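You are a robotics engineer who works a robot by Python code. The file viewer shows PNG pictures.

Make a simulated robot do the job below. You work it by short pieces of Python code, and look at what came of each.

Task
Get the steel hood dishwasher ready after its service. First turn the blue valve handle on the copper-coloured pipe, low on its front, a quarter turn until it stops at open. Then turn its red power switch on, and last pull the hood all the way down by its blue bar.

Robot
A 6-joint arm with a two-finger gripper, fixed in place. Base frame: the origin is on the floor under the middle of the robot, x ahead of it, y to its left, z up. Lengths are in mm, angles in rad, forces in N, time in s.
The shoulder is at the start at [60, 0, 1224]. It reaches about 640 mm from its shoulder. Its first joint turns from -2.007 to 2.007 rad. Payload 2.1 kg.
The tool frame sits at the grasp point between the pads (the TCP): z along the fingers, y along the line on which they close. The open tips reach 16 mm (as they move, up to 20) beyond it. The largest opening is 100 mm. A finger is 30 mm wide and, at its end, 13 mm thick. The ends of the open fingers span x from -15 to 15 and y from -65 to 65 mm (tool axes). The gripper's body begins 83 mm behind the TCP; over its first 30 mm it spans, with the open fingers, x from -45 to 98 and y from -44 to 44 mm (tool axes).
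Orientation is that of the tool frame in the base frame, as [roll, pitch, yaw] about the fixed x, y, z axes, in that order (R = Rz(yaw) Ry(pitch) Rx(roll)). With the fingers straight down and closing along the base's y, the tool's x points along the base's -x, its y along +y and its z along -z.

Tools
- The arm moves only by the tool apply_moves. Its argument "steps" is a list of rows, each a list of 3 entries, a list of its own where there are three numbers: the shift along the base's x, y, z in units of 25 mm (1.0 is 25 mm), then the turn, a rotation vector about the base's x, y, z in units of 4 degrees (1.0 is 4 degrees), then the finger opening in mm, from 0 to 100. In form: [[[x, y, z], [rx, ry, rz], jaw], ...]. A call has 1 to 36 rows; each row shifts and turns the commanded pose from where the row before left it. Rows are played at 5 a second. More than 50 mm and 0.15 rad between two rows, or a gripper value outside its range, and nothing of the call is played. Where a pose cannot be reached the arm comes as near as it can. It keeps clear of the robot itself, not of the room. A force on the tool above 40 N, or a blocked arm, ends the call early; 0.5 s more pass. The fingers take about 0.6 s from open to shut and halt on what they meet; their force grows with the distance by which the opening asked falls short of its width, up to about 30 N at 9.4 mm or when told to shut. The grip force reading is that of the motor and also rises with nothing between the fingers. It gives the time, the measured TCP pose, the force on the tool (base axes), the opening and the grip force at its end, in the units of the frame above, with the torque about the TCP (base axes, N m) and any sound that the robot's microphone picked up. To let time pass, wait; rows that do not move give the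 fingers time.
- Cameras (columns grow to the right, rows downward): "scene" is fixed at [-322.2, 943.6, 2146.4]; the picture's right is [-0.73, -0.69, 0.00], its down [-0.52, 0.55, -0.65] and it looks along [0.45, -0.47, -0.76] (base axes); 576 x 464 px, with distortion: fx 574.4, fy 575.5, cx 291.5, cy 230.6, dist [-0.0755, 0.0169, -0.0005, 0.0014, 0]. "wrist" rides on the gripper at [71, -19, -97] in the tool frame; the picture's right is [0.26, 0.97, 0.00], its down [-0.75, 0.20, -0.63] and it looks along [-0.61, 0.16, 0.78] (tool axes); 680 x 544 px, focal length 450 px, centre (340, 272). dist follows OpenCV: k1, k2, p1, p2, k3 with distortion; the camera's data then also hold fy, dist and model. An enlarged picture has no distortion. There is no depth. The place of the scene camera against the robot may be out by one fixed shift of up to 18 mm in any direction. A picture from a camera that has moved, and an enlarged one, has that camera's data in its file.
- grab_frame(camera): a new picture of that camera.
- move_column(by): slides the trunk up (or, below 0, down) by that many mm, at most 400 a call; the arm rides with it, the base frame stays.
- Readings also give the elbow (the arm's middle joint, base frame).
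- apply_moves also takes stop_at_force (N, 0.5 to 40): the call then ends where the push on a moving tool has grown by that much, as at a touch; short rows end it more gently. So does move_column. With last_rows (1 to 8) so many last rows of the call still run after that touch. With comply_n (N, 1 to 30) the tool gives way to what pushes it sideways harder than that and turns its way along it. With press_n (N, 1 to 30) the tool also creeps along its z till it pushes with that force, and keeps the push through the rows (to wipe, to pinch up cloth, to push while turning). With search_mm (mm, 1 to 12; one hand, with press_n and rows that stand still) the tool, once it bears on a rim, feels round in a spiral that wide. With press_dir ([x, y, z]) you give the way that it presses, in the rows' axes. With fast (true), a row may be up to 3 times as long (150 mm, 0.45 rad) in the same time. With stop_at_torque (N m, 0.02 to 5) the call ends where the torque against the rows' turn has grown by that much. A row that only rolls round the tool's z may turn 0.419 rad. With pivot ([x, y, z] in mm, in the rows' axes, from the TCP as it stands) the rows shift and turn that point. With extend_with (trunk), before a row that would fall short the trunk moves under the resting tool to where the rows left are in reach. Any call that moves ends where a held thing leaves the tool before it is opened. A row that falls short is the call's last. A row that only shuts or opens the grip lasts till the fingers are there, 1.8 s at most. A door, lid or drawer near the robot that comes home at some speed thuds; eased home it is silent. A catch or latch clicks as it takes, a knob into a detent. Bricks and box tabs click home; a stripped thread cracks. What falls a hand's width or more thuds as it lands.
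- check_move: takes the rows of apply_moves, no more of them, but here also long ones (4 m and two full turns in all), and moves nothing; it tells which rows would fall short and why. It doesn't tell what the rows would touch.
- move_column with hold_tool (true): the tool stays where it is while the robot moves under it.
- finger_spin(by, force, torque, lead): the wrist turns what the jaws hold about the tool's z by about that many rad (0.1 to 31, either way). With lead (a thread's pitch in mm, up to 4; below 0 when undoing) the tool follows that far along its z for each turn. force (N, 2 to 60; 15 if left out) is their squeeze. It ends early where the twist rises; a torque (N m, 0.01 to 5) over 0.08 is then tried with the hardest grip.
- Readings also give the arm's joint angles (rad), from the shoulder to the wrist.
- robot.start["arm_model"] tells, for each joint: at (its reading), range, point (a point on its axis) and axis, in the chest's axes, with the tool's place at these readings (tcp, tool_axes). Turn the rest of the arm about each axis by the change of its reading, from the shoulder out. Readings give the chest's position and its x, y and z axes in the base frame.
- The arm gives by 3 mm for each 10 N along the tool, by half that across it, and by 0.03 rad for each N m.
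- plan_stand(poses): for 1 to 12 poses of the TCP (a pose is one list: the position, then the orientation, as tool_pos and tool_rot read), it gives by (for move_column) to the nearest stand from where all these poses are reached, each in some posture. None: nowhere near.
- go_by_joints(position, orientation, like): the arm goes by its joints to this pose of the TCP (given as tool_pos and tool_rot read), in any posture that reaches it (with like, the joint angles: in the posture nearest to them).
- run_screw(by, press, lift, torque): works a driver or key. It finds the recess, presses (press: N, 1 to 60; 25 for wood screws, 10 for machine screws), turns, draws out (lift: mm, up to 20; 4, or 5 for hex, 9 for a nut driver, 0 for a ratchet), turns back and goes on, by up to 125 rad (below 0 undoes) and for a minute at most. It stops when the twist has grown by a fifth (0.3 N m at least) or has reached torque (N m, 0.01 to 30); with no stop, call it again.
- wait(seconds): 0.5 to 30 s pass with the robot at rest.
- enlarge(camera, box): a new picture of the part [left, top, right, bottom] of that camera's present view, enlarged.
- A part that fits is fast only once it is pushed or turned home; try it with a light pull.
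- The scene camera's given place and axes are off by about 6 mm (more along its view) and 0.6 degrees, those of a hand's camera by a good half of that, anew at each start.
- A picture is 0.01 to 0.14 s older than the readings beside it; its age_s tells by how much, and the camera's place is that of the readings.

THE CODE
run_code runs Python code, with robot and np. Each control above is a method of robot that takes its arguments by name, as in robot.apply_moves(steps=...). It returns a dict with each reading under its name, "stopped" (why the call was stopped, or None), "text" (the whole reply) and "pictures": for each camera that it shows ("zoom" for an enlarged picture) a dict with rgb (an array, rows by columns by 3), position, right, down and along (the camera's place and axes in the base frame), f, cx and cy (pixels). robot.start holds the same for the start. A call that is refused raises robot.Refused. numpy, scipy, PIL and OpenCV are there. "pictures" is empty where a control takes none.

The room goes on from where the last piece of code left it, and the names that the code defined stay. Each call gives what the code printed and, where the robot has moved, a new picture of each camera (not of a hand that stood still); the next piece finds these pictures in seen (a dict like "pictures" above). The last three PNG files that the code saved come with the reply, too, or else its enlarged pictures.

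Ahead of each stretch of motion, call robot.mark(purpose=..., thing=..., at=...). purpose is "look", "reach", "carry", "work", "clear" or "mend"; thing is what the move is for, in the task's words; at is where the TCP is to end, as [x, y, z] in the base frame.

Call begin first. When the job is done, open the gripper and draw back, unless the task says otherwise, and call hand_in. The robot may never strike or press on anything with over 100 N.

Request:
begin()

```text
The code runs in /workdir/runs/start0.
time_s: 0.0
tool_pos: [402.1, 56.4, 1237.4]
tool_rot: [3.141, 0.002, 3.14]
contact_force: [0.1, 0.1, 0.5]
wrist_torque: [0.0, 0.0, 0.01]
opening: 100.2
gripper_force: 0.1
joint angles: [-0.161, 0.792, 0.0, 0.417, 0.0, 1.934, 0.161]
elbow: [235.8, 27.6, 1356.2]
trunk travel left (down, up): [-859.0, 131.0]
chest position: [-6.3, 0.5, 1224.9]
chest axes: [[1.0, 0.0, 0.0054], [0.0, 1.0, 0.0002], [-0.0054, -0.0002, 1.0]]
at 0 s; pictures: scene, wrist
```

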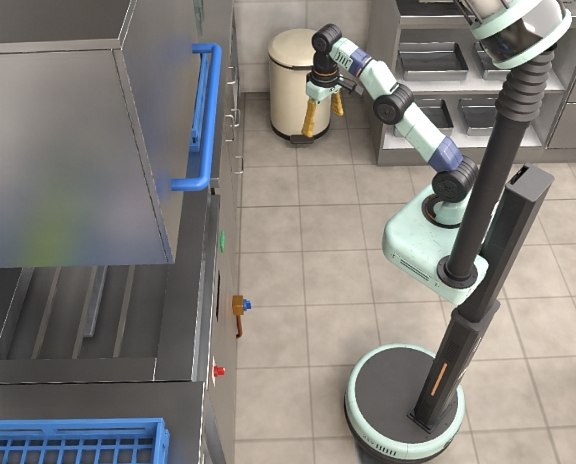

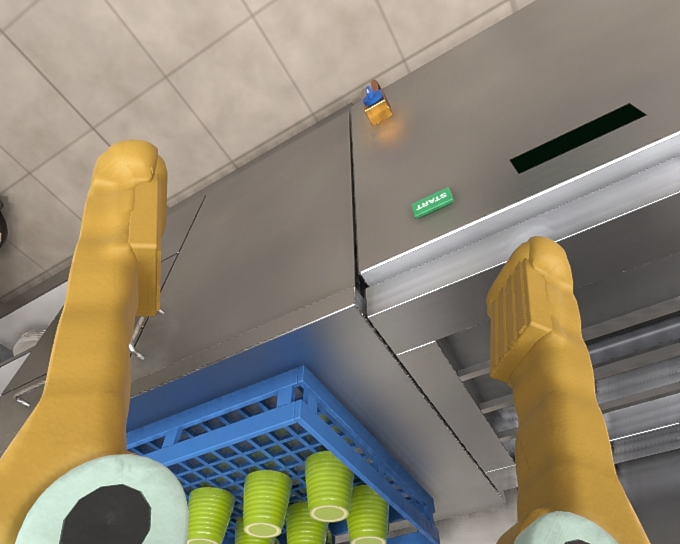

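```python
import pprint
st=robot.start
for k,v in st.items():
    if k!='pictures': print(k, v)
for c,p in st['pictures'].items():
    print(c,{k:v for k,v in p.items() if k!='rgb'})
from PIL import Image
def save(p,name):
    Image.fromarray(np.asarray(p['rgb']).astype('uint8')).save(name)
z1=robot.enlarge(camera='scene',box=[195,270,291,350])['pictures']['zoom'];save(z1,'z1.png')
z2=robot.enlarge(camera='scene',box=[175,335,271,415])['pictures']['zoom'];save(z2,'z2.png')
z3=robot.enlarge(camera='wrist',box=[320,55,433,145])['pictures']['zoom'];save(z3,'z3.png')
print({k:v for k,v in z1.items() if k!='rgb'}, z1['rgb'].shape)
```

```text
stopped None
text time_s: 0.0
tool_pos: [402.1, 56.4, 1237.4]
tool_rot: [3.141, 0.002, 3.14]
contact_force: [0.1, 0.1, 0.5]
wrist_torque: [0.0, 0.0, 0.01]
opening: 100.2
gripper_force: 0.1
joint angles: [-0.161, 0.792, 0.0, 0.417, 0.0, 1.934, 0.161]
elbow: [235.8, 27.6, 1356.2]
trunk travel left (down, up): [-859.0, 131.0]
chest position: [-6.3, 0.5, 1224.9]
chest axes: [[1.0, 0.0, 0.0054], [0.0, 1.0, 0.0002], [-0.0054, -0.0002, 1.0]]
time_s 0.0
tool_pos [402.1, 56.4, 1237.4]
tool_rot [3.141, 0.002, 3.14]
contact_force [0.1, 0.1, 0.5]
wrist_torque [0.0, 0.0, 0.01]
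opening 100.2
gripper_force 0.1
joint angles [-0.161, 0.792, 0.0, 0.417, 0.0, 1.934, 0.161]
elbow [235.8, 27.6, 1356.2]
trunk travel left (down, up) [-859.0, 131.0]
chest position [-6.3, 0.5, 1224.9]
chest axes [[1.0, 0.0, 0.0054], [0.0, 1.0, 0.0002], [-0.0054, -0.0002, 1.0]]
arm_model {'at': [-0.16127, 0.79308, 0.0, 0.41748, 0.0007, 1.93452, 0.16144], 'range': [[-1.95477, 1.95477], [-0.31416, 2.70526], [0.0, 0.0], [0.03491, 2.56563], [-2.86234, 2.86234], [-2.00713, 2.00713], [-3.00197, 3.00197]], 'point': [[66.1, 0.2, -101.0], [66.6, 0.2, -1.0], [113.0, 7.7, 44.7], [241.7, 28.6, 129.9], [291.1, 36.6, 180.4], [418.0, 57.3, 228.1], [417.4, 57.3, 158.1]], 'axis': [[-0.0054, -0.0002, -1.0], [-0.1606, 0.987, 0.0007], [0.0, 0.0, 0.0], [-0.1606, 0.987, 0.0007], [0.9256, 0.1504, 0.3474], [-0.1609, 0.987, 0.0014], [-0.009, -0.0001, -1.0]], 'slides': [False, False, False, False, False, False, False], 'tcp': [416.0, 57.3, 8.1], 'tool_axes': [[-1.0, -0.0002, 0.009], [-0.0002, 1.0, -0.0001], [-0.009, -0.0001, -1.0]]}
scene {'position': array([-322.2,  943.6, 2146.4]), 'right': array([-0.7274, -0.6862,  0.    ]), 'down': array([-0.5197,  0.5509, -0.653 ]), 'along': array([ 0.4481, -0.475 , -0.7574]), 'f': 574.4, 'cx': 291.5, 'cy': 230.6, 'fy': 575.5, 'dist': array([-0.0755,  0.0169, -0.0005,  0.0014,  0.    ]), 'model': 'radial', 'age_s': 0.086}
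wrist {'position': array([ 330.6,   37.1, 1335.7]), 'right': array([-0.2585,  0.966 , -0.0014]), 'down': array([0.7487, 0.2012, 0.6317]), 'along': array([ 0.6105,  0.1623, -0.7752]), 'f': 449.6, 'cx': 340.0, 'cy': 272.0, 'age_s': 0.037}
{'position': array([-322.2,  943.6, 2146.4]), 'right': array([-0.7274, -0.6862,  0.    ]), 'down': array([-0.5197,  0.5509, -0.653 ]), 'along': array([ 0.4481, -0.475 , -0.7574]), 'f': 3284.5, 'cx': 567.2, 'cy': -225.0, 'age_s': 0.086} (461, 576, 3)
at 0 s; pictures: z1.png, z2.png, z3.png
```

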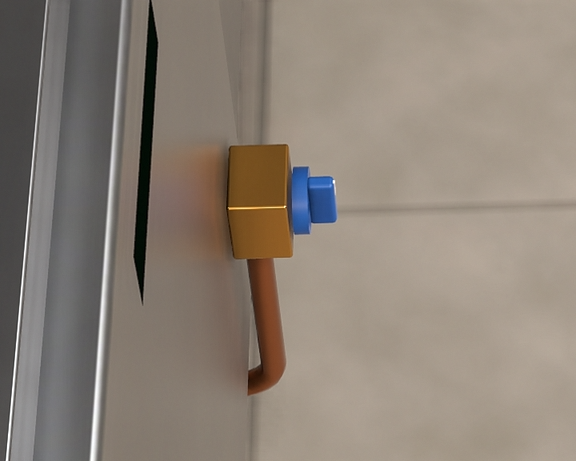

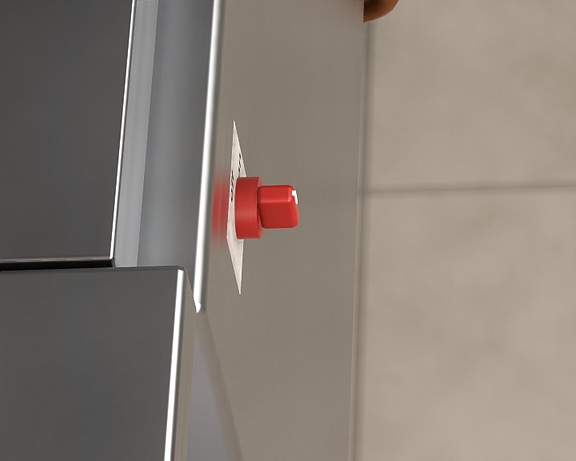

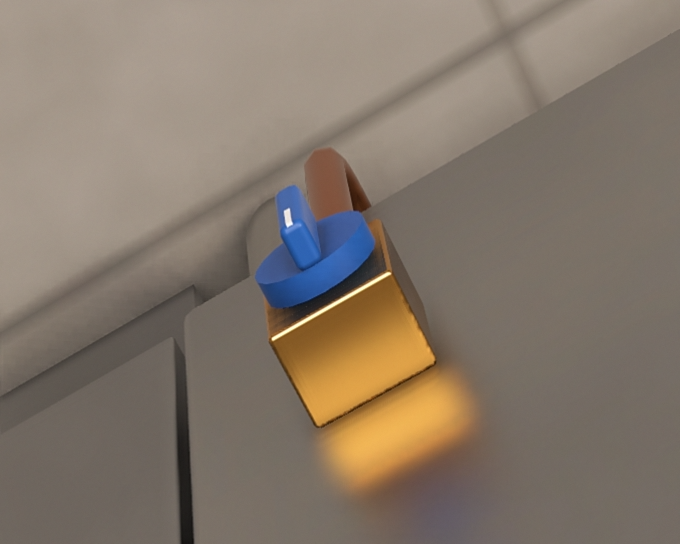

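```python
import cv2
from scipy.spatial.transform import Rotation as Rot
np.set_printoptions(precision=3,suppress=True)
def ray(p,u,v):
    if 'dist' in p:
        K=np.array([[p['f'],0,p['cx']],[0,p.get('fy',p['f']),p['cy']],[0,0,1]])
        x,y=cv2.undistortPoints(np.array([[[u,v]]],float),K,np.array(p['dist'],float))[0,0]
    else:
        x=(u-p['cx'])/p['f'];y=(v-p['cy'])/p['f']
    d=np.array(p['along'])+x*np.array(p['right'])+y*np.array(p['down'])
    return np.array(p['position'],float),d/np.linalg.norm(d)
def tri(*rays):
    A=np.zeros((3,3));b=np.zeros(3)
    for o,d in rays:
        M=np.eye(3)-np.outer(d,d);A+=M;b+=M@o
    P=np.linalg.solve(A,b)
    return P,[float(np.linalg.norm(np.cross(P-o,d))) for o,d in rays]
def proj(p,P):
    q=np.array(P,float)-p['position']
    x=q@p['right']/(q@p['along']);y=q@p['down']/(q@p['along'])
    if 'dist' in p:
        k1,k2,p1,p2,k3=p['dist'];r2=x*x+y*y;s=1+k1*r2+k2*r2*r2+k3*r2**3
        x,y=x*s+2*p1*x*y+p2*(r2+2*x*x),y*s+p1*(r2+2*y*y)+2*p2*x*y
    return np.array([p['cx']+p['f']*x,p['cy']+p.get('fy',p['f'])*y])
def hit(r,P0,n):
    o,d=r;return o+d*((np.array(P0)-o)@n)/(d@n)
S0=st['pictures']['scene'];W0=st['pictures']['wrist']
print('valve mark',tri(ray(z1,334,184),ray(z3,288,218)))
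print('block top front right',tri(ray(z1,289,146),ray(z3,273,340)))
print('block top front left',tri(ray(z1,287,208),ray(z3,390,273)))
print('block top back right',tri(ray(z1,231,146),ray(z3,318,427)))
print('block top back left',tri(ray(z1,228,208),ray(z3,436,362)))
print('start',tri(ray(S0,224,241),ray(W0,432,201)))
z4=robot.enlarge(camera='scene',box=[130,25,280,215])['pictures']['zoom'];save(z4,'z4.png')
z5=robot.enlarge(camera='scene',box=[160,175,290,335])['pictures']['zoom'];save(z5,'z5.png')
z6=robot.enlarge(camera='wrist',box=[330,70,680,350])['pictures']['zoom'];save(z6,'z6.png')
```

```text
valve mark (array([614.034, 173.58 , 340.927]), [0.23323969559808536, 0.23323969559801555])
block top front right (array([651.666, 178.835, 353.656]), [1.011415221259763, 1.0114152212596843])
block top front left (array([618.403, 212.409, 352.096]), [1.0690331712760968, 1.0690331712761427])
block top back right (array([678.92 , 204.665, 353.236]), [0.36068982924056525, 0.36068982924084664])
block top back left (array([644.784, 238.905, 353.239]), [0.30223241200007717, 0.30223241200019046])
start (array([619.592, 252.421, 762.612]), [1.1842292276286739, 1.184229227628543])
at 0 s; pictures: z4.png, z5.png, z6.png
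```

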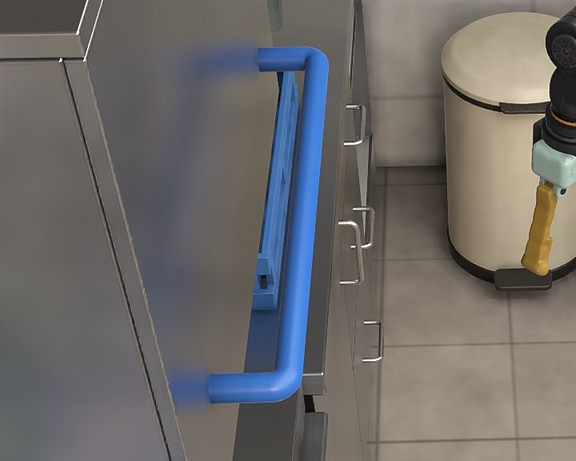

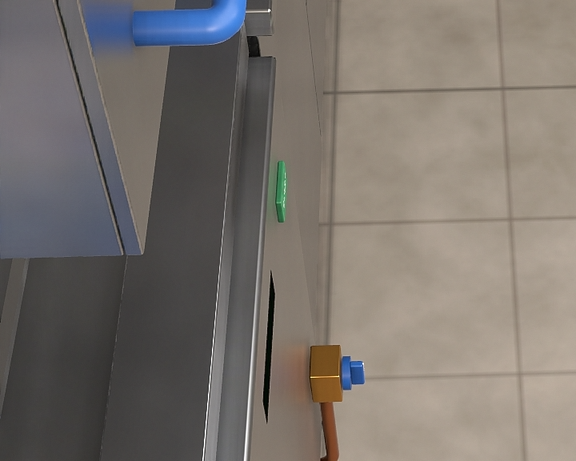

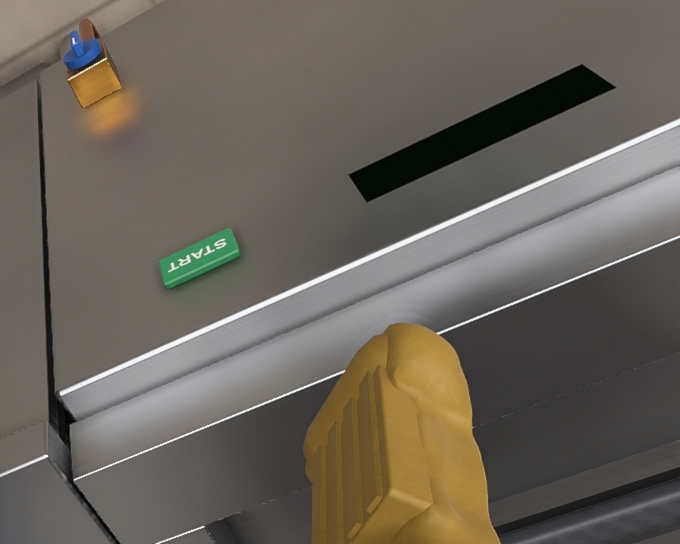

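```python
ez=np.array([0,0,1.])
print('corner',tri(ray(z5,272,58),ray(z6,60,393)))
print('disp1',tri(ray(z5,271,271),ray(z6,366,202)))
print('disp2',tri(ray(z5,267,423),ray(z6,582,65)))
for zz in [830,850]:
    A=hit(ray(z6,60,393),[0,0,zz],ez);B=hit(ray(z6,679,121),[0,0,zz],ez);print(A,B,np.degrees(np.arctan2(*(B-A)[[1,0]])))
    A=hit(ray(z5,272,58),[0,0,zz],ez);B=hit(ray(z2,198,309),[0,0,zz],ez);print(A,B,np.degrees(np.arctan2(*(B-A)[[1,0]])))
for zz in [1300,1350,1400,1450,1500]:
    A=hit(ray(z4,317,60),[0,0,zz],ez);B=hit(ray(z4,288,387),[0,0,zz],ez);C=hit(ray(z4,258,60),[0,0,zz],ez);D=hit(ray(z4,209,388),[0,0,zz],ez)
    a=np.array([.7071,.7071,0]);l=np.array([-.7071,.7071,0])
    print(zz,[ (round(P@a),round(P@l)) for P in (A,B,C,D)],np.degrees(np.arctan2(*(B-A)[[1,0]])))
```

```text
corner (array([721.397, 171.734, 834.286]), [2.5812834498996278, 2.581283449899892])
disp1 (array([541.575, 344.301, 776.376]), [0.018715767101002263, 0.01871576710085949])
disp2 (array([427.622, 456.17 , 737.594]), [0.6757369411886182, 0.6757369411887183])
[721.449 172.396 830.   ] [425.51  468.275 830.   ] 135.00581656578086
[728.118 168.334 830.   ] [255.402 634.523 830.   ] 135.39828414654278
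[705.991 167.045 850.   ] [421.756 451.223 850.   ] 135.00581656578086
[712.161 180.112 850.   ] [246.626 639.219 850.   ] 135.39828414654278
1300 [(602, -489), (598, 32), (669, -491), (667, 31)] 135.47335954991618
1350 [(593, -408), (589, 83), (655, -409), (654, 82)] 135.47335954991618
1400 [(583, -326), (579, 134), (642, -327), (640, 133)] 135.47335954991618
1450 [(574, -244), (570, 185), (628, -246), (627, 184)] 135.47335954991618
1500 [(564, -162), (561, 236), (614, -164), (613, 235)] 135.47335954991618
at 0 s; pictures: none, as the robot has not moved
```

```python
a=np.array([1,1,0])/2**.5;l=np.array([-1,1,0])/2**.5
def M(A,L,Z): return A*a+L*l+Z*ez
def m(P): P=np.array(P,float);return np.array([P@a,P@l,P[2]])
print('switch plate corners',[m(hit(ray(z2,*q),M(626,0,0),a)) for q in [(234,121),(246,172),(240,293),(227,240)]])
print('hood corner',m(hit(ray(z5,143,254),M(634,0,0),a)))
am=st['arm_model']
CA=np.array(st['chest axes']).T
def fk(q,chest,allp=False):
    R=np.eye(3);t=np.zeros(3);pts=[]
    for i in range(7):
        ax=np.array(am['axis'][i]);p=np.array(am['point'][i]);pts.append(R@p+t)
        if np.linalg.norm(ax)<.5: continue
        Ri=Rot.from_rotvec(ax/np.linalg.norm(ax)*(q[i]-am['at'][i])).as_matrix()
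        t=R@(p-Ri@p)+t;R=R@Ri
    P=CA@(R@np.array(am['tcp'])+t)+chest;RR=CA@R@np.array(am['tool_axes']).T
    if allp: return P,RR,[CA@x+chest for x in pts]
    return P,RR
ch0=np.array(st['chest position'])
print(fk(st['joint angles'],ch0))
from scipy.optimize import least_squares
idx=[0,1,3,4,5,6]
def ik(P,R,chest,q0):
    lo=np.array([am['range'][i][0] for i in idx]);hi=np.array([am['range'][i][1] for i in idx])
    def full(x): q=np.zeros(7);q[idx]=x;return q
    def f(x):
        p,r=fk(full(x),chest);return np.r_[p-P,200*Rot.from_matrix(r@R.T).as_rotvec()]
    s=least_squares(f,np.clip(np.array(q0)[idx],lo+1e-3,hi-1e-3),bounds=(lo,hi))
    return full(s.x),np.linalg.norm(s.fun)
def Rtool(roll_deg,pitch_deg=0):
    # roll about +a (clockwise as seen facing the machine); 0 = camera below
    R0=np.column_stack([-ez,l,a])
    return Rot.from_rotvec(l*np.radians(pitch_deg)).as_matrix()@Rot.from_rotvec(a*np.radians(roll_deg)).as_matrix()@R0
def rpy(R): return Rot.from_matrix(R).as_euler('xyz')
def pose(P,R): return [float(x) for x in P]+[float(x) for x in rpy(R)]
print(np.linalg.det(Rtool(0)))
import warnings;warnings.filterwarnings('ignore')
print(robot.plan_stand(poses=[pose(M(500,-311,329),Rtool(0)),pose(M(556,-311,329),Rtool(0)),pose(M(556,-311,329),Rtool(-90)),pose(M(556,-311,329),Rtool(90))])['text'])
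for dz in [-780,-800,-850]:
  for A in [490,556]:
    print(dz,A,ik(M(A,-311,329),Rtool(0),ch0+[0,0,dz],[0,1.3,0,1,-1,-.8,1]))
```

```text
switch plate corners [array([626.   , 150.549, 779.811]), array([626.   , 148.424, 725.402]), array([626.   , 207.862, 719.268]), array([626.   , 209.256, 776.498])]
hood corner [ 634.     254.278 1318.746]
(array([ 409.853,   57.588, 1235.725]), array([[-1.   , -0.   , -0.001],
       [-0.   ,  1.   , -0.   ],
       [ 0.001, -0.   , -1.   ]]))
0.9999999999999999
by: None
-780 490 (array([ 0.085,  1.262,  0.   ,  1.306, -0.955, -1.213,  0.459]), np.float64(1.8818074912450997e-13))
-780 556 (array([-0.042,  1.504,  0.   ,  0.727, -0.983, -0.95 ,  0.717]), np.float64(3.5086562949274733e-13))
-800 490 (array([ 0.085,  1.184,  0.   ,  1.36 , -0.962, -1.2  ,  0.48 ]), np.float64(5.439285730257013e-13))
-800 556 (array([-0.042,  1.409,  0.   ,  0.826, -0.98 , -0.952,  0.712]), np.float64(3.0508129149783507e-13))
-850 490 (array([ 0.085,  1.006,  0.   ,  1.447, -0.994, -1.149,  0.561]), np.float64(7.279026433098706e-12))
-850 556 (array([-0.042,  1.222,  0.   ,  0.962, -1.011, -0.925,  0.765]), np.float64(2.460592210565894e-13))
at 0 s; pictures: scene, wrist
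```

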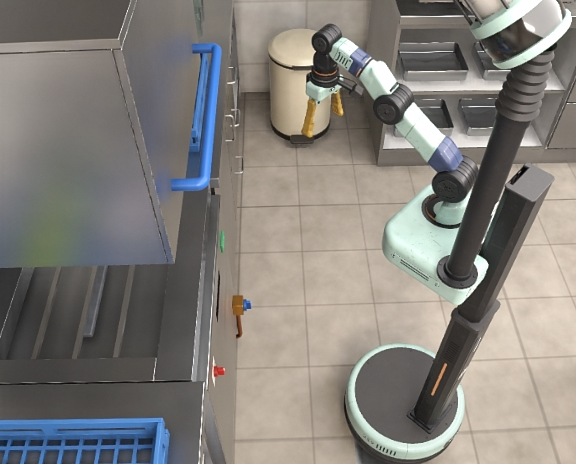

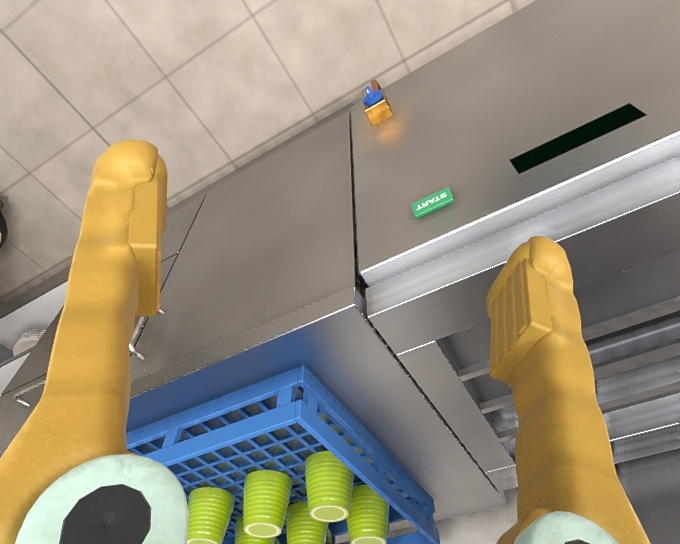

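```python
for A in [480,500,520,556]:
  for pit in [0,10,20]:
    out=[]
    for r in [0,-45,-90,45,90,180]:
        out.append((r,robot.plan_stand(poses=[pose(M(A,-311,329),Rtool(r,pit))])['by']))
    print(A,pit,out)
print(rpy(Rtool(0)),Rot.from_euler('xyz',rpy(Rtool(0))).as_matrix()-Rtool(0))
```

```text
480 0 [(0, -800.0), (-45, -800.0), (-90, -800.0), (45, -800.0), (90, -800.0), (180, -800.0)]
480 10 [(0, -800.0), (-45, -800.0), (-90, -800.0), (45, -800.0), (90, -800.0), (180, -800.0)]
480 20 [(0, -800.0), (-45, -800.0), (-90, -800.0), (45, -800.0), (90, -800.0), (180, -800.0)]
500 0 [(0, -800.0), (-45, -800.0), (-90, -800.0), (45, -800.0), (90, -800.0), (180, -800.0)]
500 10 [(0, -800.0), (-45, -800.0), (-90, -800.0), (45, -800.0), (90, -800.0), (180, -800.0)]
500 20 [(0, -800.0), (-45, -800.0), (-90, -800.0), (45, -800.0), (90, -800.0), (180, -800.0)]
520 0 [(0, -800.0), (-45, -800.0), (-90, -800.0), (45, -800.0), (90, -800.0), (180, -800.0)]
520 10 [(0, -800.0), (-45, -800.0), (-90, -800.0), (45, -800.0), (90, -800.0), (180, -800.0)]
520 20 [(0, -800.0), (-45, -800.0), (-90, -800.0), (45, -800.0), (90, -800.0), (180, -800.0)]
556 0 [(0, None), (-45, None), (-90, None), (45, None), (90, None), (180, None)]
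556 10 [(0, None), (-45, None), (-90, None), (45, None), (90, None), (180, None)]
556 20 [(0, None), (-45, None), (-90, None), (45, None), (90, None), (180, None)]
[-0.785  1.571  0.   ] [[ 0.  0.  0.]
 [ 0.  0.  0.]
 [ 0. -0.  0.]]
at 0 s; pictures: scene, wrist
```

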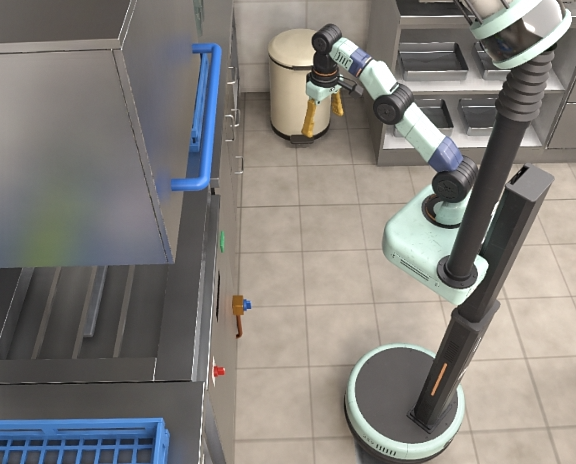

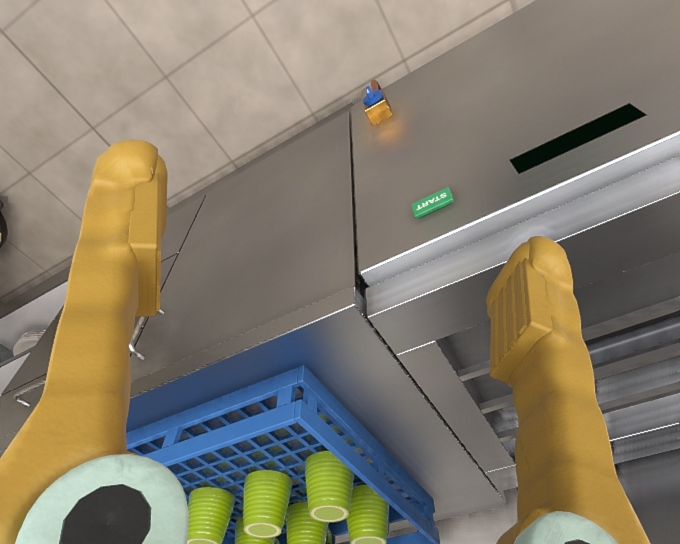

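```python
for A in [525,530,535,540,545,550]:
    print(A,robot.plan_stand(poses=[pose(M(A,-311,329),Rtool(0))])['text'])
def cur(r): return np.array(r['tool_pos'],float),Rot.from_euler('xyz',r['tool_rot']).as_matrix()
def rows_from(poses,jaws):
    rows=[]
    for (P0,R0),(P1,R1),j in zip(poses[:-1],poses[1:],jaws):
        rows.append([[float(x) for x in (P1-P0)/25],[float(x) for x in np.degrees(Rot.from_matrix(R1@R0.T).as_rotvec())/4],float(j)])
    return rows
c0=cur(st)
for dz in [800,850]:
  for A in [556,566,580]:
    ps=[c0,(M(490,-311,329+dz),Rtool(0)),(M(A,-311,329+dz),Rtool(0)),(M(A,-311,329+dz),Rtool(-90))]
    r=robot.check_move(steps=rows_from(ps,[100]*3));print(dz,A,r['text'])
print(r.keys())
for A in [540,570,590,600]:
    print('sw',A,robot.plan_stand(poses=[pose(M(A,179,750),Rtool(0))])['text'])
for Z in [1427,1200,960]:
    print('bar',Z,robot.plan_stand(poses=[pose(M(576,-60,Z),Rtool(90))])['text'])
```

```text
525 by: -800.0
530 by: -800.0
535 by: -800.0
540 by: -800.0
545 by: -800.0
550 by: None
800 556 would fall short: row 3 (row 3: joint 6 at its end (1 is at the shoulder); short by 3.0 mm and 0.89 rad; another posture of the arm reaches the last pose; with extend_with the robot looks for a place from which the rows are in reach)
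800 566 would fall short: row 3 (row 3: joint 3, 6 at its end (1 is at the shoulder); short by 1.0 mm and 0.489 rad; another posture of the arm reaches the last pose; with extend_with the robot looks for a place from which the rows are in reach)
800 580 would fall short: row 2, 3 (row 2: the arm is stretched; short by 8.0 mm and 0.0 rad; the last pose is in reach with the trunk moved by -50.0 mm; with extend_with the robot looks for a place from which the rows are in reach)
850 556 would fall short: row 3 (row 3: joint 6 at its end (1 is at the shoulder); short by 2.0 mm and 0.855 rad; another posture of the arm reaches the last pose; with extend_with the robot looks for a place from which the rows are in reach)
850 566 would fall short: row 3 (row 3: joint 6 at its end (1 is at the shoulder); short by 1.0 mm and 0.803 rad; another posture of the arm reaches the last pose; with extend_with the robot looks for a place from which the rows are in reach)
850 580 would fall short: row 3 (row 3: joint 3, 6 at its end (1 is at the shoulder); short by 1.0 mm and 0.314 rad; another posture of the arm reaches the last pose; with extend_with the robot looks for a place from which the rows are in reach)
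dict_keys(['stopped', 'text', 'would fall short', 'pictures'])
sw 540 by: -500.0
sw 570 by: -500.0
sw 590 by: -500.0
sw 600 by: None
bar 1427 by: 100.0
bar 1200 by: 0.0
bar 960 by: -200.0
at 0 s; pictures: scene, wrist
```

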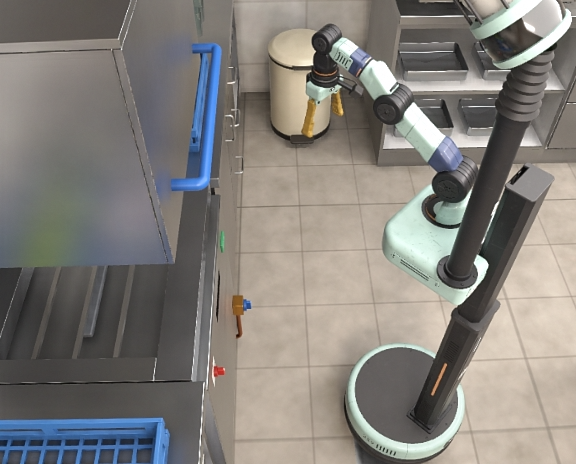

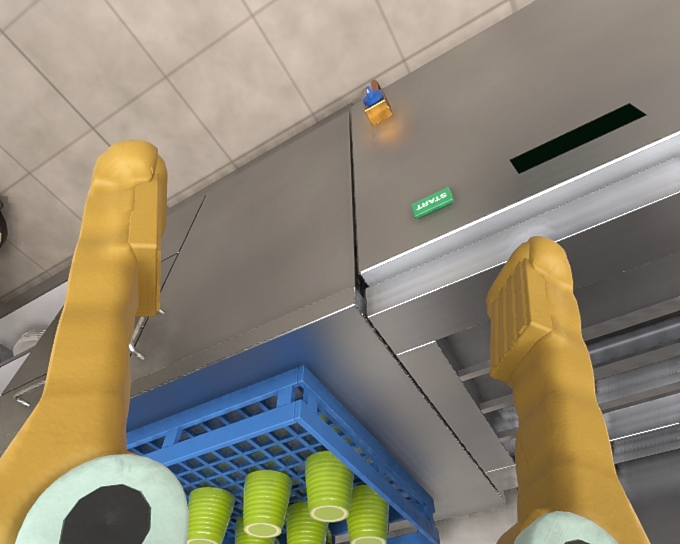

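```python
robot.mark(purpose='reach',thing='blue valve handle',at=[float(x) for x in M(555,-311,329)])
r=robot.move_column(by=-400);print(r['text'])
W1=robot.grab_frame(camera='wrist')['pictures']['wrist'];save(W1,'w1.png')
def zoom_at(cam,p,P,w):
    u,v=proj(p,P);H,Wd=p['rgb'].shape[:2];h=w*H/Wd
    x0=int(np.clip(u-w/2,0,Wd-w));y0=int(np.clip(v-h/2,0,H-h))
    return robot.enlarge(camera=cam,box=[x0,y0,int(x0+w),int(y0+h)])['pictures']['zoom']
v1=zoom_at('wrist',W1,M(580,-311,329),120);save(v1,'v1.png')
if not r['stopped']:
    r=robot.move_column(by=-400);print(r['text'])
    W2=robot.grab_frame(camera='wrist')['pictures']['wrist']
    v2=zoom_at('wrist',W2,M(575,-311,329),160);save(v2,'v2.png')
```

```text
time_s: 5.3
tool_pos: [403.4, 56.8, 838.2]
tool_rot: [3.141, 0.004, 3.14]
contact_force: [0.2, 0.1, 0.4]
wrist_torque: [0.01, 0.0, -0.02]
opening: 100.2
gripper_force: 0.1
joint angles: [-0.162, 0.787, 0.0, 0.422, 0.0, 1.936, 0.162]
elbow: [236.2, 28.2, 957.5]
trunk travel left (down, up): [-459.0, 531.0]
chest position: [-4.0, 0.6, 824.6]
chest axes: [[1.0, 0.0, 0.0054], [0.0, 1.0, 0.0002], [-0.0054, -0.0002, 1.0]]
time_s: 10.4
tool_pos: [404.2, 56.7, 439.0]
tool_rot: [3.141, 0.004, 3.14]
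contact_force: [0.1, -0.1, -0.3]
wrist_torque: [-0.03, 0.0, -0.02]
opening: 100.2
gripper_force: 0.1
joint angles: [-0.162, 0.775, 0.0, 0.438, 0.0, 1.93, 0.162]
elbow: [229.4, 24.8, 558.9]
trunk travel left (down, up): [-59.0, 931.0]
chest position: [-2.2, -0.5, 423.4]
chest axes: [[1.0, 0.0, 0.0054], [0.0, 1.0, 0.0002], [-0.0054, -0.0002, 1.0]]
at 10 s; pictures: scene, wrist, w1.png, v1.png, v2.png
```

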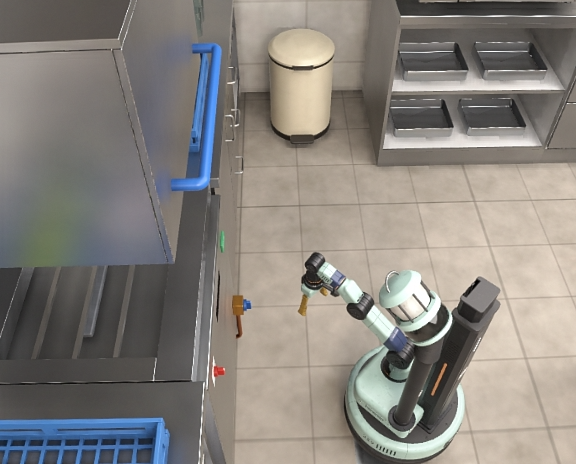

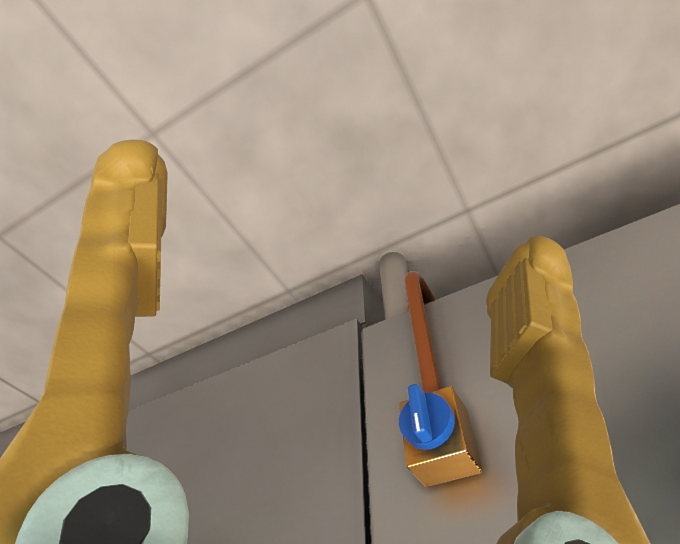

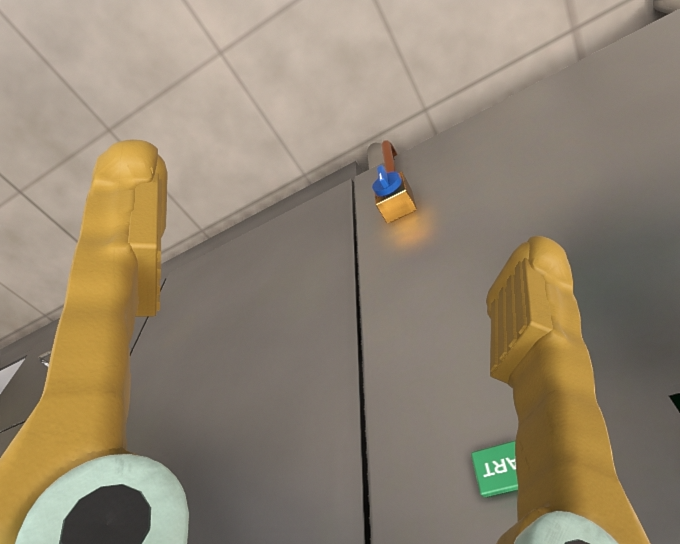

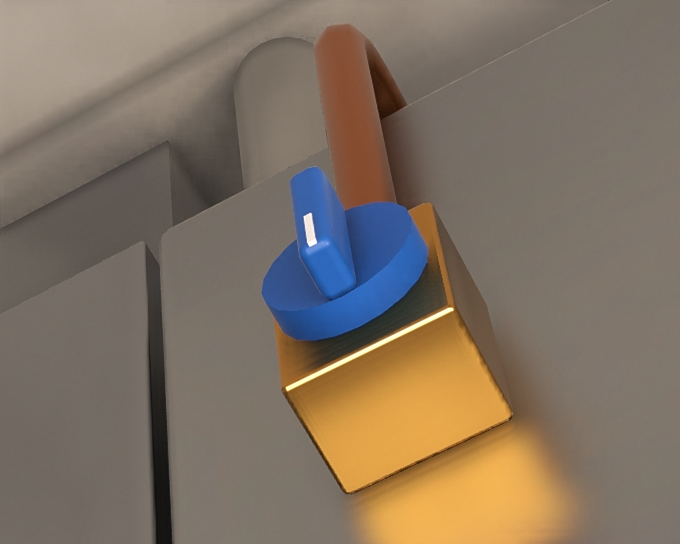

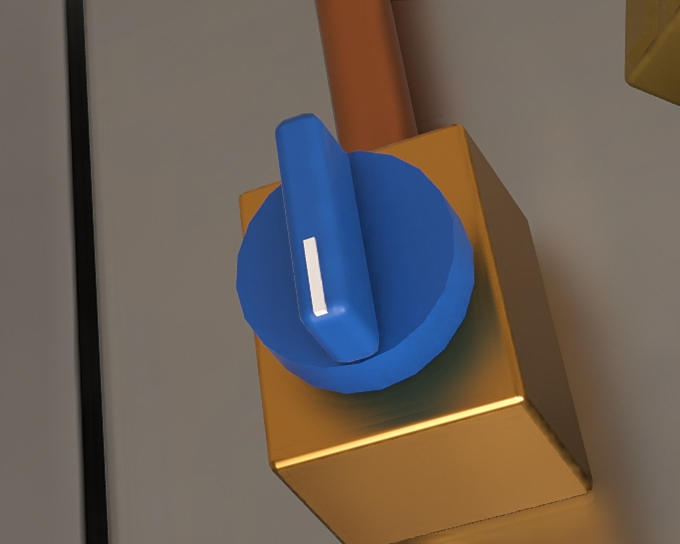

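```python
def T(name,*rs):
    P,e=tri(*rs);print(name,m(P),np.round(e,1));return P
T('mark',ray(z3,288,217),ray(v1,310,230),ray(v2,315,277))
T('mark+s',ray(z3,288,217),ray(v1,310,230),ray(v2,315,277),ray(z1,334,184))
T('tfr',ray(z3,273,340),ray(v1,286,389),ray(v2,273,467),ray(z1,289,146))
T('tfl',ray(z3,390,273),ray(v1,453,309),ray(v2,524,399),ray(z1,287,208))
T('tbl',ray(z3,436,362),ray(v1,513,417),ray(v2,592,490),ray(z1,228,208))
T('bfl',ray(v1,431,203),ray(v2,460,125),ray(z1,292,258))
for A in [556,558,560]:
    print(A,[m(hit(ray(v2,*q),M(A,0,0),a)) for q in [(295,118),(323,317),(309,238),(321,315),(290,230),(326,220)]])
for A in [574,576,578]:
    print(A,[m(hit(ray(v2,*q),M(A,0,0),a)) for q in [(237,285),(455,235),(345,151),(345,366),(360,360)]])
ch=np.array(r['chest position']);q0=np.array(r['joint angles'])
print(fk(q0,ch)[0],r['tool_pos'])
for A in [490,505]:
    q1,e=ik(M(A,-311,329),Rtool(0),ch,[0,1.3,0,1,-1,-.8,1]);print(q1,e)
    for s in np.linspace(0,1,11):
        P,R=fk(q0+(q1-q0)*s,ch);print(round(s,1),m(P),m(P+R@[0,65,16]),m(P+R@[0,-65,16]))
```

```text
mark [ 557.549 -310.919  339.137] [0.8 0.7 0.2]
mark+s [ 557.097 -311.014  340.089] [0.5 0.8 0.9 0.9]
tfr [ 587.326 -334.157  354.951] [0.6 0.9 0.5 1.5]
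tfl [ 587.513 -286.066  354.878] [1.2 1.2 0.4 1.7]
tbl [ 624.835 -286.109  355.249] [1.  0.9 0.4 0.7]
bfl [ 587.797 -285.374  295.664] [1.3 0.5 1.3]
556 [array([ 556.   , -309.476,  305.59 ]), array([ 556.   , -309.803,  348.097]), array([ 556.   , -310.23 ,  331.977]), array([ 556.   , -310.116,  347.611]), array([ 556.   , -313.658,  329.152]), array([ 556.   , -306.473,  329.43 ])]
558 [array([ 558.   , -310.166,  304.034]), array([ 558.   , -310.495,  346.829]), array([ 558.   , -310.925,  330.6  ]), array([ 558.  , -310.81,  346.34]), array([ 558.   , -314.377,  327.756]), array([ 558.   , -307.142,  328.036])]
560 [array([ 560.   , -310.856,  302.477]), array([ 560.   , -311.187,  345.561]), array([ 560.   , -311.62 ,  329.223]), array([ 560.   , -311.504,  345.069]), array([ 560.   , -315.095,  326.359]), array([ 560.   , -307.812,  326.641])]
574 [array([ 574.   , -332.5  ,  324.795]), array([ 574.   , -288.112,  328.296]), array([ 574.   , -306.344,  303.051]), array([ 574.   , -313.239,  347.417]), array([ 574.   , -310.234,  347.102])]
576 [array([ 576.   , -333.297,  323.451]), array([ 576.   , -288.626,  326.974]), array([ 576.   , -306.974,  301.568]), array([ 576.   , -313.914,  346.218]), array([ 576.   , -310.889,  345.901])]
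578 [array([ 578.   , -334.095,  322.107]), array([ 578.   , -289.139,  325.652]), array([ 578.   , -307.604,  300.085]), array([ 578.   , -314.588,  345.019]), array([ 578.   , -311.544,  344.699])]
[412.047  56.635 436.494] [404.2, 56.7, 439.0]
[ 0.083  1.164  0.     1.4   -0.954 -1.21   0.462] 2.0514310105685528e-13
0.0 [ 331.408 -251.314  436.494] [ 377.346 -205.333  420.48 ] [ 285.433 -297.268  420.508]
0.1 [ 358.098 -308.586  409.112] [ 408.518 -269.064  389.698] [ 310.321 -353.925  397.169]
0.2 [ 379.347 -362.938  388.99 ] [ 432.413 -328.427  367.218] [ 331.335 -408.95   381.33 ]
0.3 [ 398.772 -409.036  375.173] [ 453.028 -377.332  352.103] [ 352.233 -457.034  371.803]
0.4 [ 419.159 -442.471  365.474] [ 473.361 -410.921  342.067] [ 375.984 -493.622  366.113]
0.5 [ 441.455 -460.012  357.309] [ 494.298 -425.864  334.448] [ 403.702 -515.146  361.302]
0.6 [ 464.373 -459.841  348.754] [ 514.25  -420.637  327.39 ] [ 434.185 -519.258  355.024]
0.7 [ 484.718 -441.84   339.444] [ 529.611 -395.82   320.794] [ 464.142 -505.146  346.521]
0.8 [ 498.279 -407.918  330.928] [ 535.845 -354.399  316.591] [ 489.027 -473.927  337.115]
0.9 [ 500.992 -362.216  326.279] [ 528.827 -301.88   318.165] [ 504.191 -428.979  329.952]
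1.0 [ 490. -311.  329.] [ 506. -246.  329.] [ 506.001 -376.001  329.   ]
[ 0.051  1.199  0.     1.312 -0.941 -1.164  0.497] 2.29760846526897e-13
0.0 [ 331.408 -251.314  436.494] [ 377.346 -205.333  420.48 ] [ 285.433 -297.268  420.508]
0.1 [ 359.283 -307.476  409.502] [ 409.758 -267.955  390.229] [ 311.513 -352.785  397.417]
0.2 [ 382.119 -360.807  389.835] [ 435.359 -326.33   368.437] [ 334.078 -406.726  381.803]
0.3 [ 403.267 -406.155  376.56 ] [ 457.849 -374.539  354.15 ] [ 356.613 -453.993  372.549]
0.4 [ 425.303 -439.219  367.548] [ 479.989 -407.814  345.094] [ 381.878 -490.162  367.297]
0.5 [ 449.09  -456.813  360.218] [ 502.556 -422.857  338.551] [ 410.925 -511.729  363.159]
0.6 [ 473.387 -457.111  352.508] [ 523.978 -418.125  332.467] [ 442.638 -516.344  357.703]
0.7 [ 495.11  -439.919  343.74 ] [ 540.73  -394.114  326.368] [ 473.895 -503.111  349.88 ]
0.8 [ 510.142 -406.956  335.024] [ 548.333 -353.615  321.713] [ 500.299 -472.939  340.547]
0.9 [ 514.422 -362.041  329.012] [ 542.641 -301.809  321.475] [ 517.243 -428.838  332.364]
1.0 [ 505. -311.  329.] [ 521. -246.  329.] [ 521.001 -376.001  329.   ]
at 10 s; pictures: none, as the robot has not moved
```

```python
VL,VZ=-310.5,325.5
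P=M(485,VL,VZ);q1,e=ik(P,Rtool(0),ch,[0,1.3,0,1,-1,-.8,1])
robot.mark(purpose='reach',thing='blue valve handle',at=[float(x) for x in M(553,VL,VZ)])
r=robot.go_by_joints(position=[float(x) for x in P],orientation=[float(x) for x in rpy(Rtool(0))],like=[float(x) for x in q1]);print(r['text'])
c=cur(r);print(m(c[0]),np.degrees(Rot.from_matrix(c[1]@Rtool(0).T).as_rotvec()))
W3=robot.grab_frame(camera='wrist')['pictures']['wrist']
v3=zoom_at('wrist',W3,M(570,VL,VZ),240);save(v3,'v3.png')
```

```text
time_s: 15.0
tool_pos: [562.5, 122.6, 325.3]
tool_rot: [-2.809, 1.567, -2.023]
contact_force: [-0.5, 0.0, 0.3]
wrist_torque: [0.0, 0.0, -0.02]
opening: 100.2
gripper_force: 0.0
joint angles: [0.093, 1.197, 0.0, 1.363, -0.967, -1.206, 0.471]
elbow: [272.9, -20.3, 479.2]
trunk travel left (down, up): [-59.0, 931.0]
chest position: [-3.3, -0.6, 425.0]
chest axes: [[1.0, 0.0, 0.0053], [0.0, 1.0, 0.0003], [-0.0053, -0.0003, 1.0]]
[ 484.439 -311.056  325.3  ] [-0.196  0.095  0.034]
at 15 s; pictures: scene, wrist, v3.png
```

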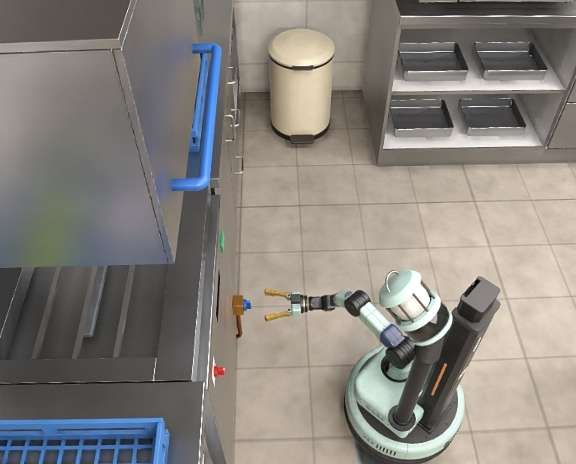

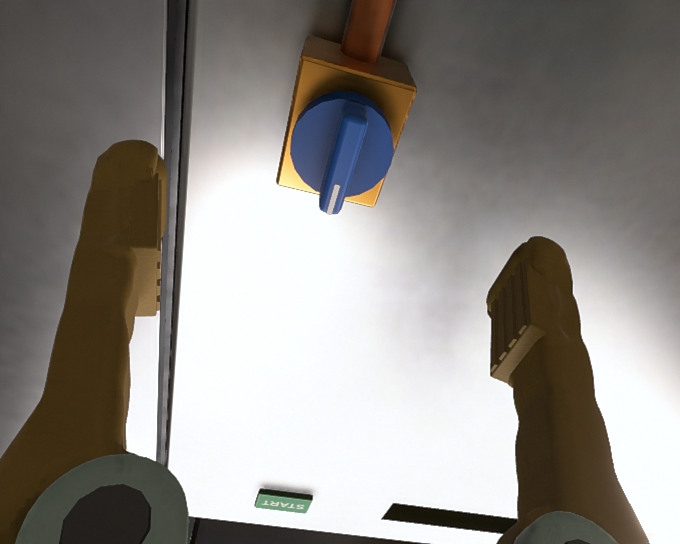

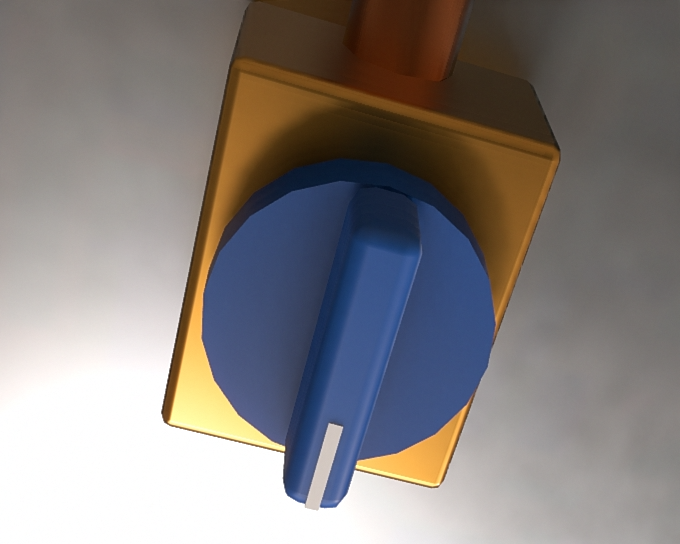

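```python
T('mark in',ray(v1,308,214),ray(v2,309,238),ray(v3,336,424))
T('mark out',ray(v1,312,246),ray(v2,321,315),ray(v3,312,509))
T('tfr',ray(v2,273,467),ray(v3,164,425))
T('tfl',ray(v2,524,399),ray(v3,440,487))
T('bfl',ray(v2,460,125),ray(v3,559,152))
T('bfr',ray(v2,240,194),ray(v3,233,62))
for A in [574,576,578]:
    print(A,[m(hit(ray(v3,*q),M(A,0,0),a)) for q in [(203,300),(493,345),(385,186),(400,457),(270,441)]])
ps=[c,(M(555,VL,VZ),Rtool(0))]+[(M(555,VL,VZ),Rtool(-t)) for t in (30,60,95)]
print(robot.check_move(steps=rows_from(ps,[100]*4))['text'])
```

```text
mark in [ 551.416 -308.157  338.552] [2.7 2.8 1.5]
mark out [ 552.204 -308.316  353.59 ] [3.1 3.  1.8]
tfr [ 577.212 -331.202  360.615] [0.4 0.4]
tfl [ 577.671 -283.316  360.425] [0.1 0.1]
bfl [ 578.15  -283.598  302.593] [0.1 0.1]
bfr [ 577.476 -331.578  302.643] [0.6 0.6]
574 [array([ 574.   , -329.501,  336.394]), array([ 574.   , -284.042,  331.806]), array([ 574.   , -307.307,  312.624]), array([ 574.   , -292.461,  354.678]), array([ 574.   , -314.106,  357.388])]
576 [array([ 576.   , -329.506,  337.256]), array([ 576.   , -283.563,  332.619]), array([ 576.   , -307.075,  313.233]), array([ 576.   , -292.072,  355.734]), array([ 576.   , -313.947,  358.473])]
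578 [array([ 578.   , -329.51 ,  338.117]), array([ 578.   , -283.085,  333.432]), array([ 578.   , -306.844,  313.842]), array([ 578.   , -291.682,  356.79 ]), array([ 578.   , -313.788,  359.558])]
every row is in reach
at 15 s; pictures: scene, wrist
```

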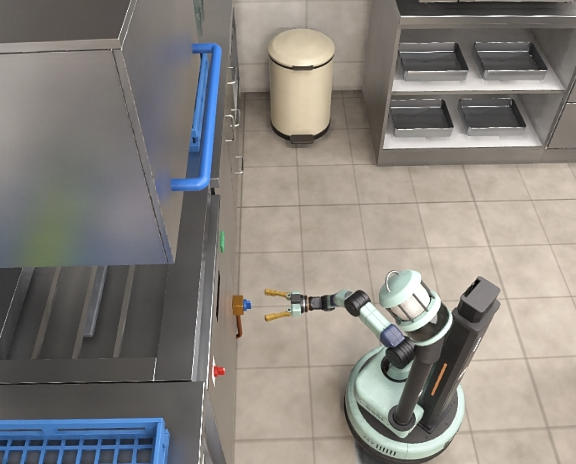

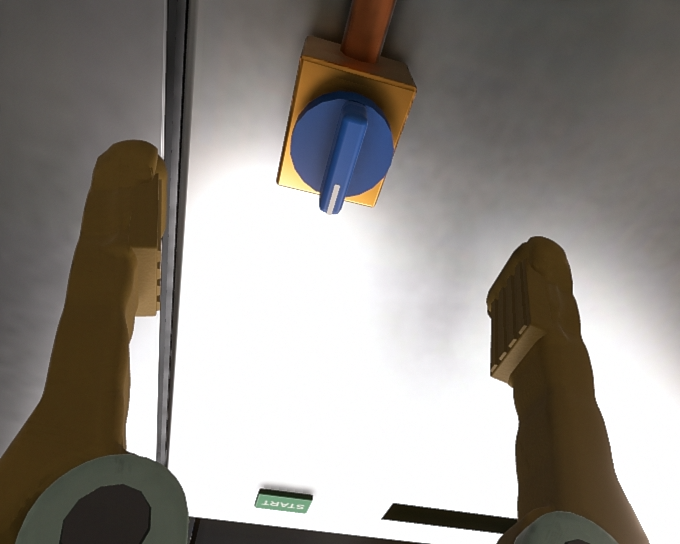

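```python
fL=robot.enlarge(camera='wrist',box=[10,130,260,330])['pictures']['zoom']
fR=robot.enlarge(camera='wrist',box=[430,225,640,393])['pictures']['zoom']
def saveg(p,name,g=.5):
    Image.fromarray((255*(np.asarray(p['rgb'])/255.)**g).astype('uint8')).save(name)
saveg(fL,'fL.png');saveg(fR,'fR.png')
s3=robot.enlarge(camera='scene',box=[225,265,321,345])['pictures']['zoom'];save(s3,'s3.png')
print((W3['position']-c[0])@c[1],W3['right']@c[1],W3['down']@c[1],W3['along']@c[1])
print((W0['position']-c0[0])@c0[1],W0['right']@c0[1],W0['down']@c0[1],W0['along']@c0[1])
```

```text
[ 70.376 -17.885 -98.4  ] [0.258 0.966 0.001] [-0.75   0.201 -0.629] [-0.608  0.162  0.777]
[ 71.272 -19.356 -98.454] [0.26  0.966 0.001] [-0.75   0.203 -0.63 ] [-0.609  0.163  0.777]
at 15 s; pictures: fL.png, fR.png, s3.png
```

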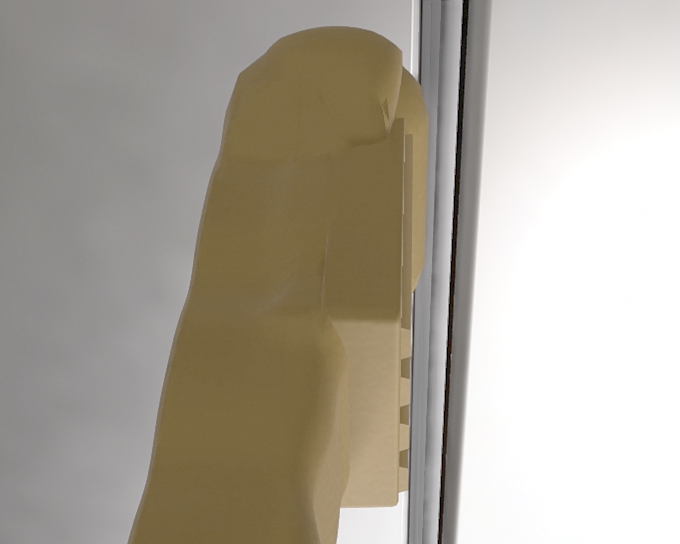

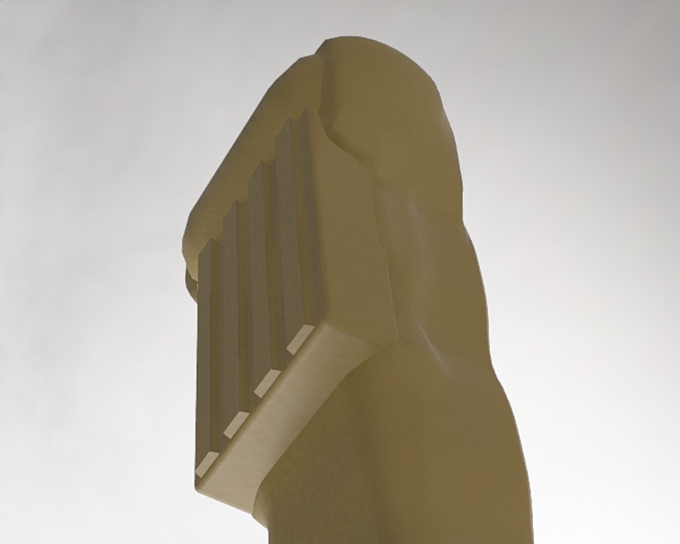

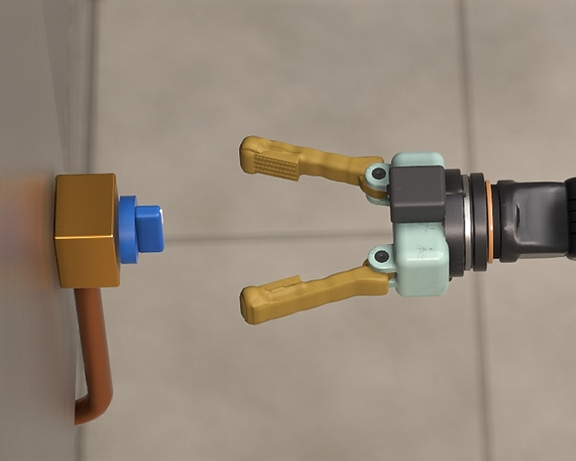

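```python
pR=[(303,324),(287,349),(270,370),(255,392),(238,412),(223,433),(208,452),(195,472)]
pL=[(411,328),(411,358),(411,377),(410,405),(410,424),(409,450),(409,468),(409,491)]
for pic,pts,y in [(fR,pR,50.1),(fL,pL,-50.1)]:
    print(np.array([(hit(ray(pic,*q),c[0]+c[1][:,1]*y,c[1][:,1])-c[0])@c[1] for q in pts]))
def adj(p,d):
    C=np.column_stack([p['right'],p['down'],p['along']]);C2=C@Rot.from_rotvec(d[3:]*1e-3).as_matrix()
    q=dict(p);q['position']=p['position']+C@d[:3];q['right'],q['down'],q['along']=C2.T;return q
obs={'mi':[(v1,308,214),(v2,309,238),(v3,336,424)],'mo':[(v1,312,246),(v2,321,315),(v3,312,509)],
'tfr':[(z3,273,340),(v1,286,389),(v2,273,467),(v3,164,425),(z1,289,146)],
'tfl':[(z3,390,273),(v1,453,309),(v2,524,399),(v3,440,487),(z1,287,208)],
'bfl':[(v1,431,203),(v2,460,125),(v3,559,152),(z1,292,258)],'bfr':[(v2,240,194),(v3,233,62)],
'tbl':[(z3,436,362),(v1,513,417),(v2,592,490),(z1,228,208)],
'd1':[(z6,348,175),(W3,393,503),(W1,669,397)],'d2':[(z6,366,202),(W3,382,519),(z5,271,271)]}
names=list(obs);X0=np.array([tri(*[ray(*o) for o in obs[n]])[0] for n in names])
c3=c
def res(x):
    dw,ds=x[:6],x[6:12];X=x[12:12+X0.size].reshape(-1,3);xs=x[-5:-1];zz=x[-1];out=[dw/np.r_[[3.5]*3,[6]*3],ds/np.r_[[12]*3,[10]*3]]
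    for n,Pn in zip(names,X):
        for p,u,v in obs[n]:
            o,d=ray(adj(p,ds if p['position'][2]>2000 else dw),u,v);dist=np.linalg.norm(Pn-o)
            out.append(np.cross(Pn-o,d)/(1.0+dist*0.002))
    xx=np.r_[xs,-xs[::-1]]
    for pic,pts,y in [(fR,pR,50.1),(fL,pL,-50.1)]:
        for q,xi in zip(pts,xx):
            o,d=ray(adj(pic,dw),*q);out.append(np.cross(c3[0]+c3[1]@[xi,y,zz]-o,d)/1.0)
    return np.concatenate(out)
s=least_squares(res,np.r_[np.zeros(12),X0.ravel(),12,8,5,1,-20]);dw=s.x[:6];ds=s.x[6:12]
print(dw,ds,s.x[-5:],s.cost)
for n,Pn in zip(names,s.x[12:12+X0.size].reshape(-1,3)):print(n,m(Pn))
v3a=adj(v3,dw)
for A in [578,581,584]:
    q=np.array([m(hit(ray(v3a,*q),M(A,0,0),a)) for q in [(164,425),(440,487),(559,152),(233,62)]]);print(A,q.mean(0),q[1]-q[0],q[1]-q[2])
```

```text
[[  1.016  50.1   -15.961]
 [ -1.718  50.1   -16.215]
 [ -4.455  50.1   -16.091]
 [ -7.091  50.1   -16.232]
 [ -9.944  50.1   -16.03 ]
 [-12.681  50.1   -16.1  ]
 [-15.404  50.1   -16.018]
 [-17.977  50.1   -16.219]]
[[-23.221 -50.1    13.338]
 [-27.86  -50.1    13.578]
 [-30.904 -50.1    13.736]
 [-35.199 -50.1    13.573]
 [-38.446 -50.1    13.735]
 [-42.656 -50.1    13.55 ]
 [-45.93  -50.1    13.708]
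 [-50.251 -50.1    13.917]]
[ -1.562 -11.73  -12.706 -12.545  -2.752   5.712] [ 7.427 -3.954  1.107 -1.512 -1.507  4.211] [ 10.557   7.323   4.631   1.383 -12.726] 26.165881443792625
mi [ 554.382 -311.158  329.417]
mo [ 554.961 -311.153  345.27 ]
tfr [ 585.268 -336.119  353.823]
tfl [ 585.606 -285.674  354.009]
bfl [ 586.837 -285.652  292.409]
bfr [ 587.764 -337.219  292.288]
tbl [ 620.916 -284.884  357.232]
d1 [ 614.559 -136.951  744.847]
d2 [ 615.104 -137.517  787.509]
578 [ 578.    -312.802  319.655] [ 0.    49.342 -0.186] [ 0.     0.21  59.445]
581 [ 581.    -312.459  320.894] [-0.    50.102 -0.189] [-0.     0.213 60.36 ]
584 [ 584.    -312.117  322.134] [ 0.    50.862 -0.192] [ 0.     0.217 61.276]
at 15 s; pictures: none, as the robot has not moved
```

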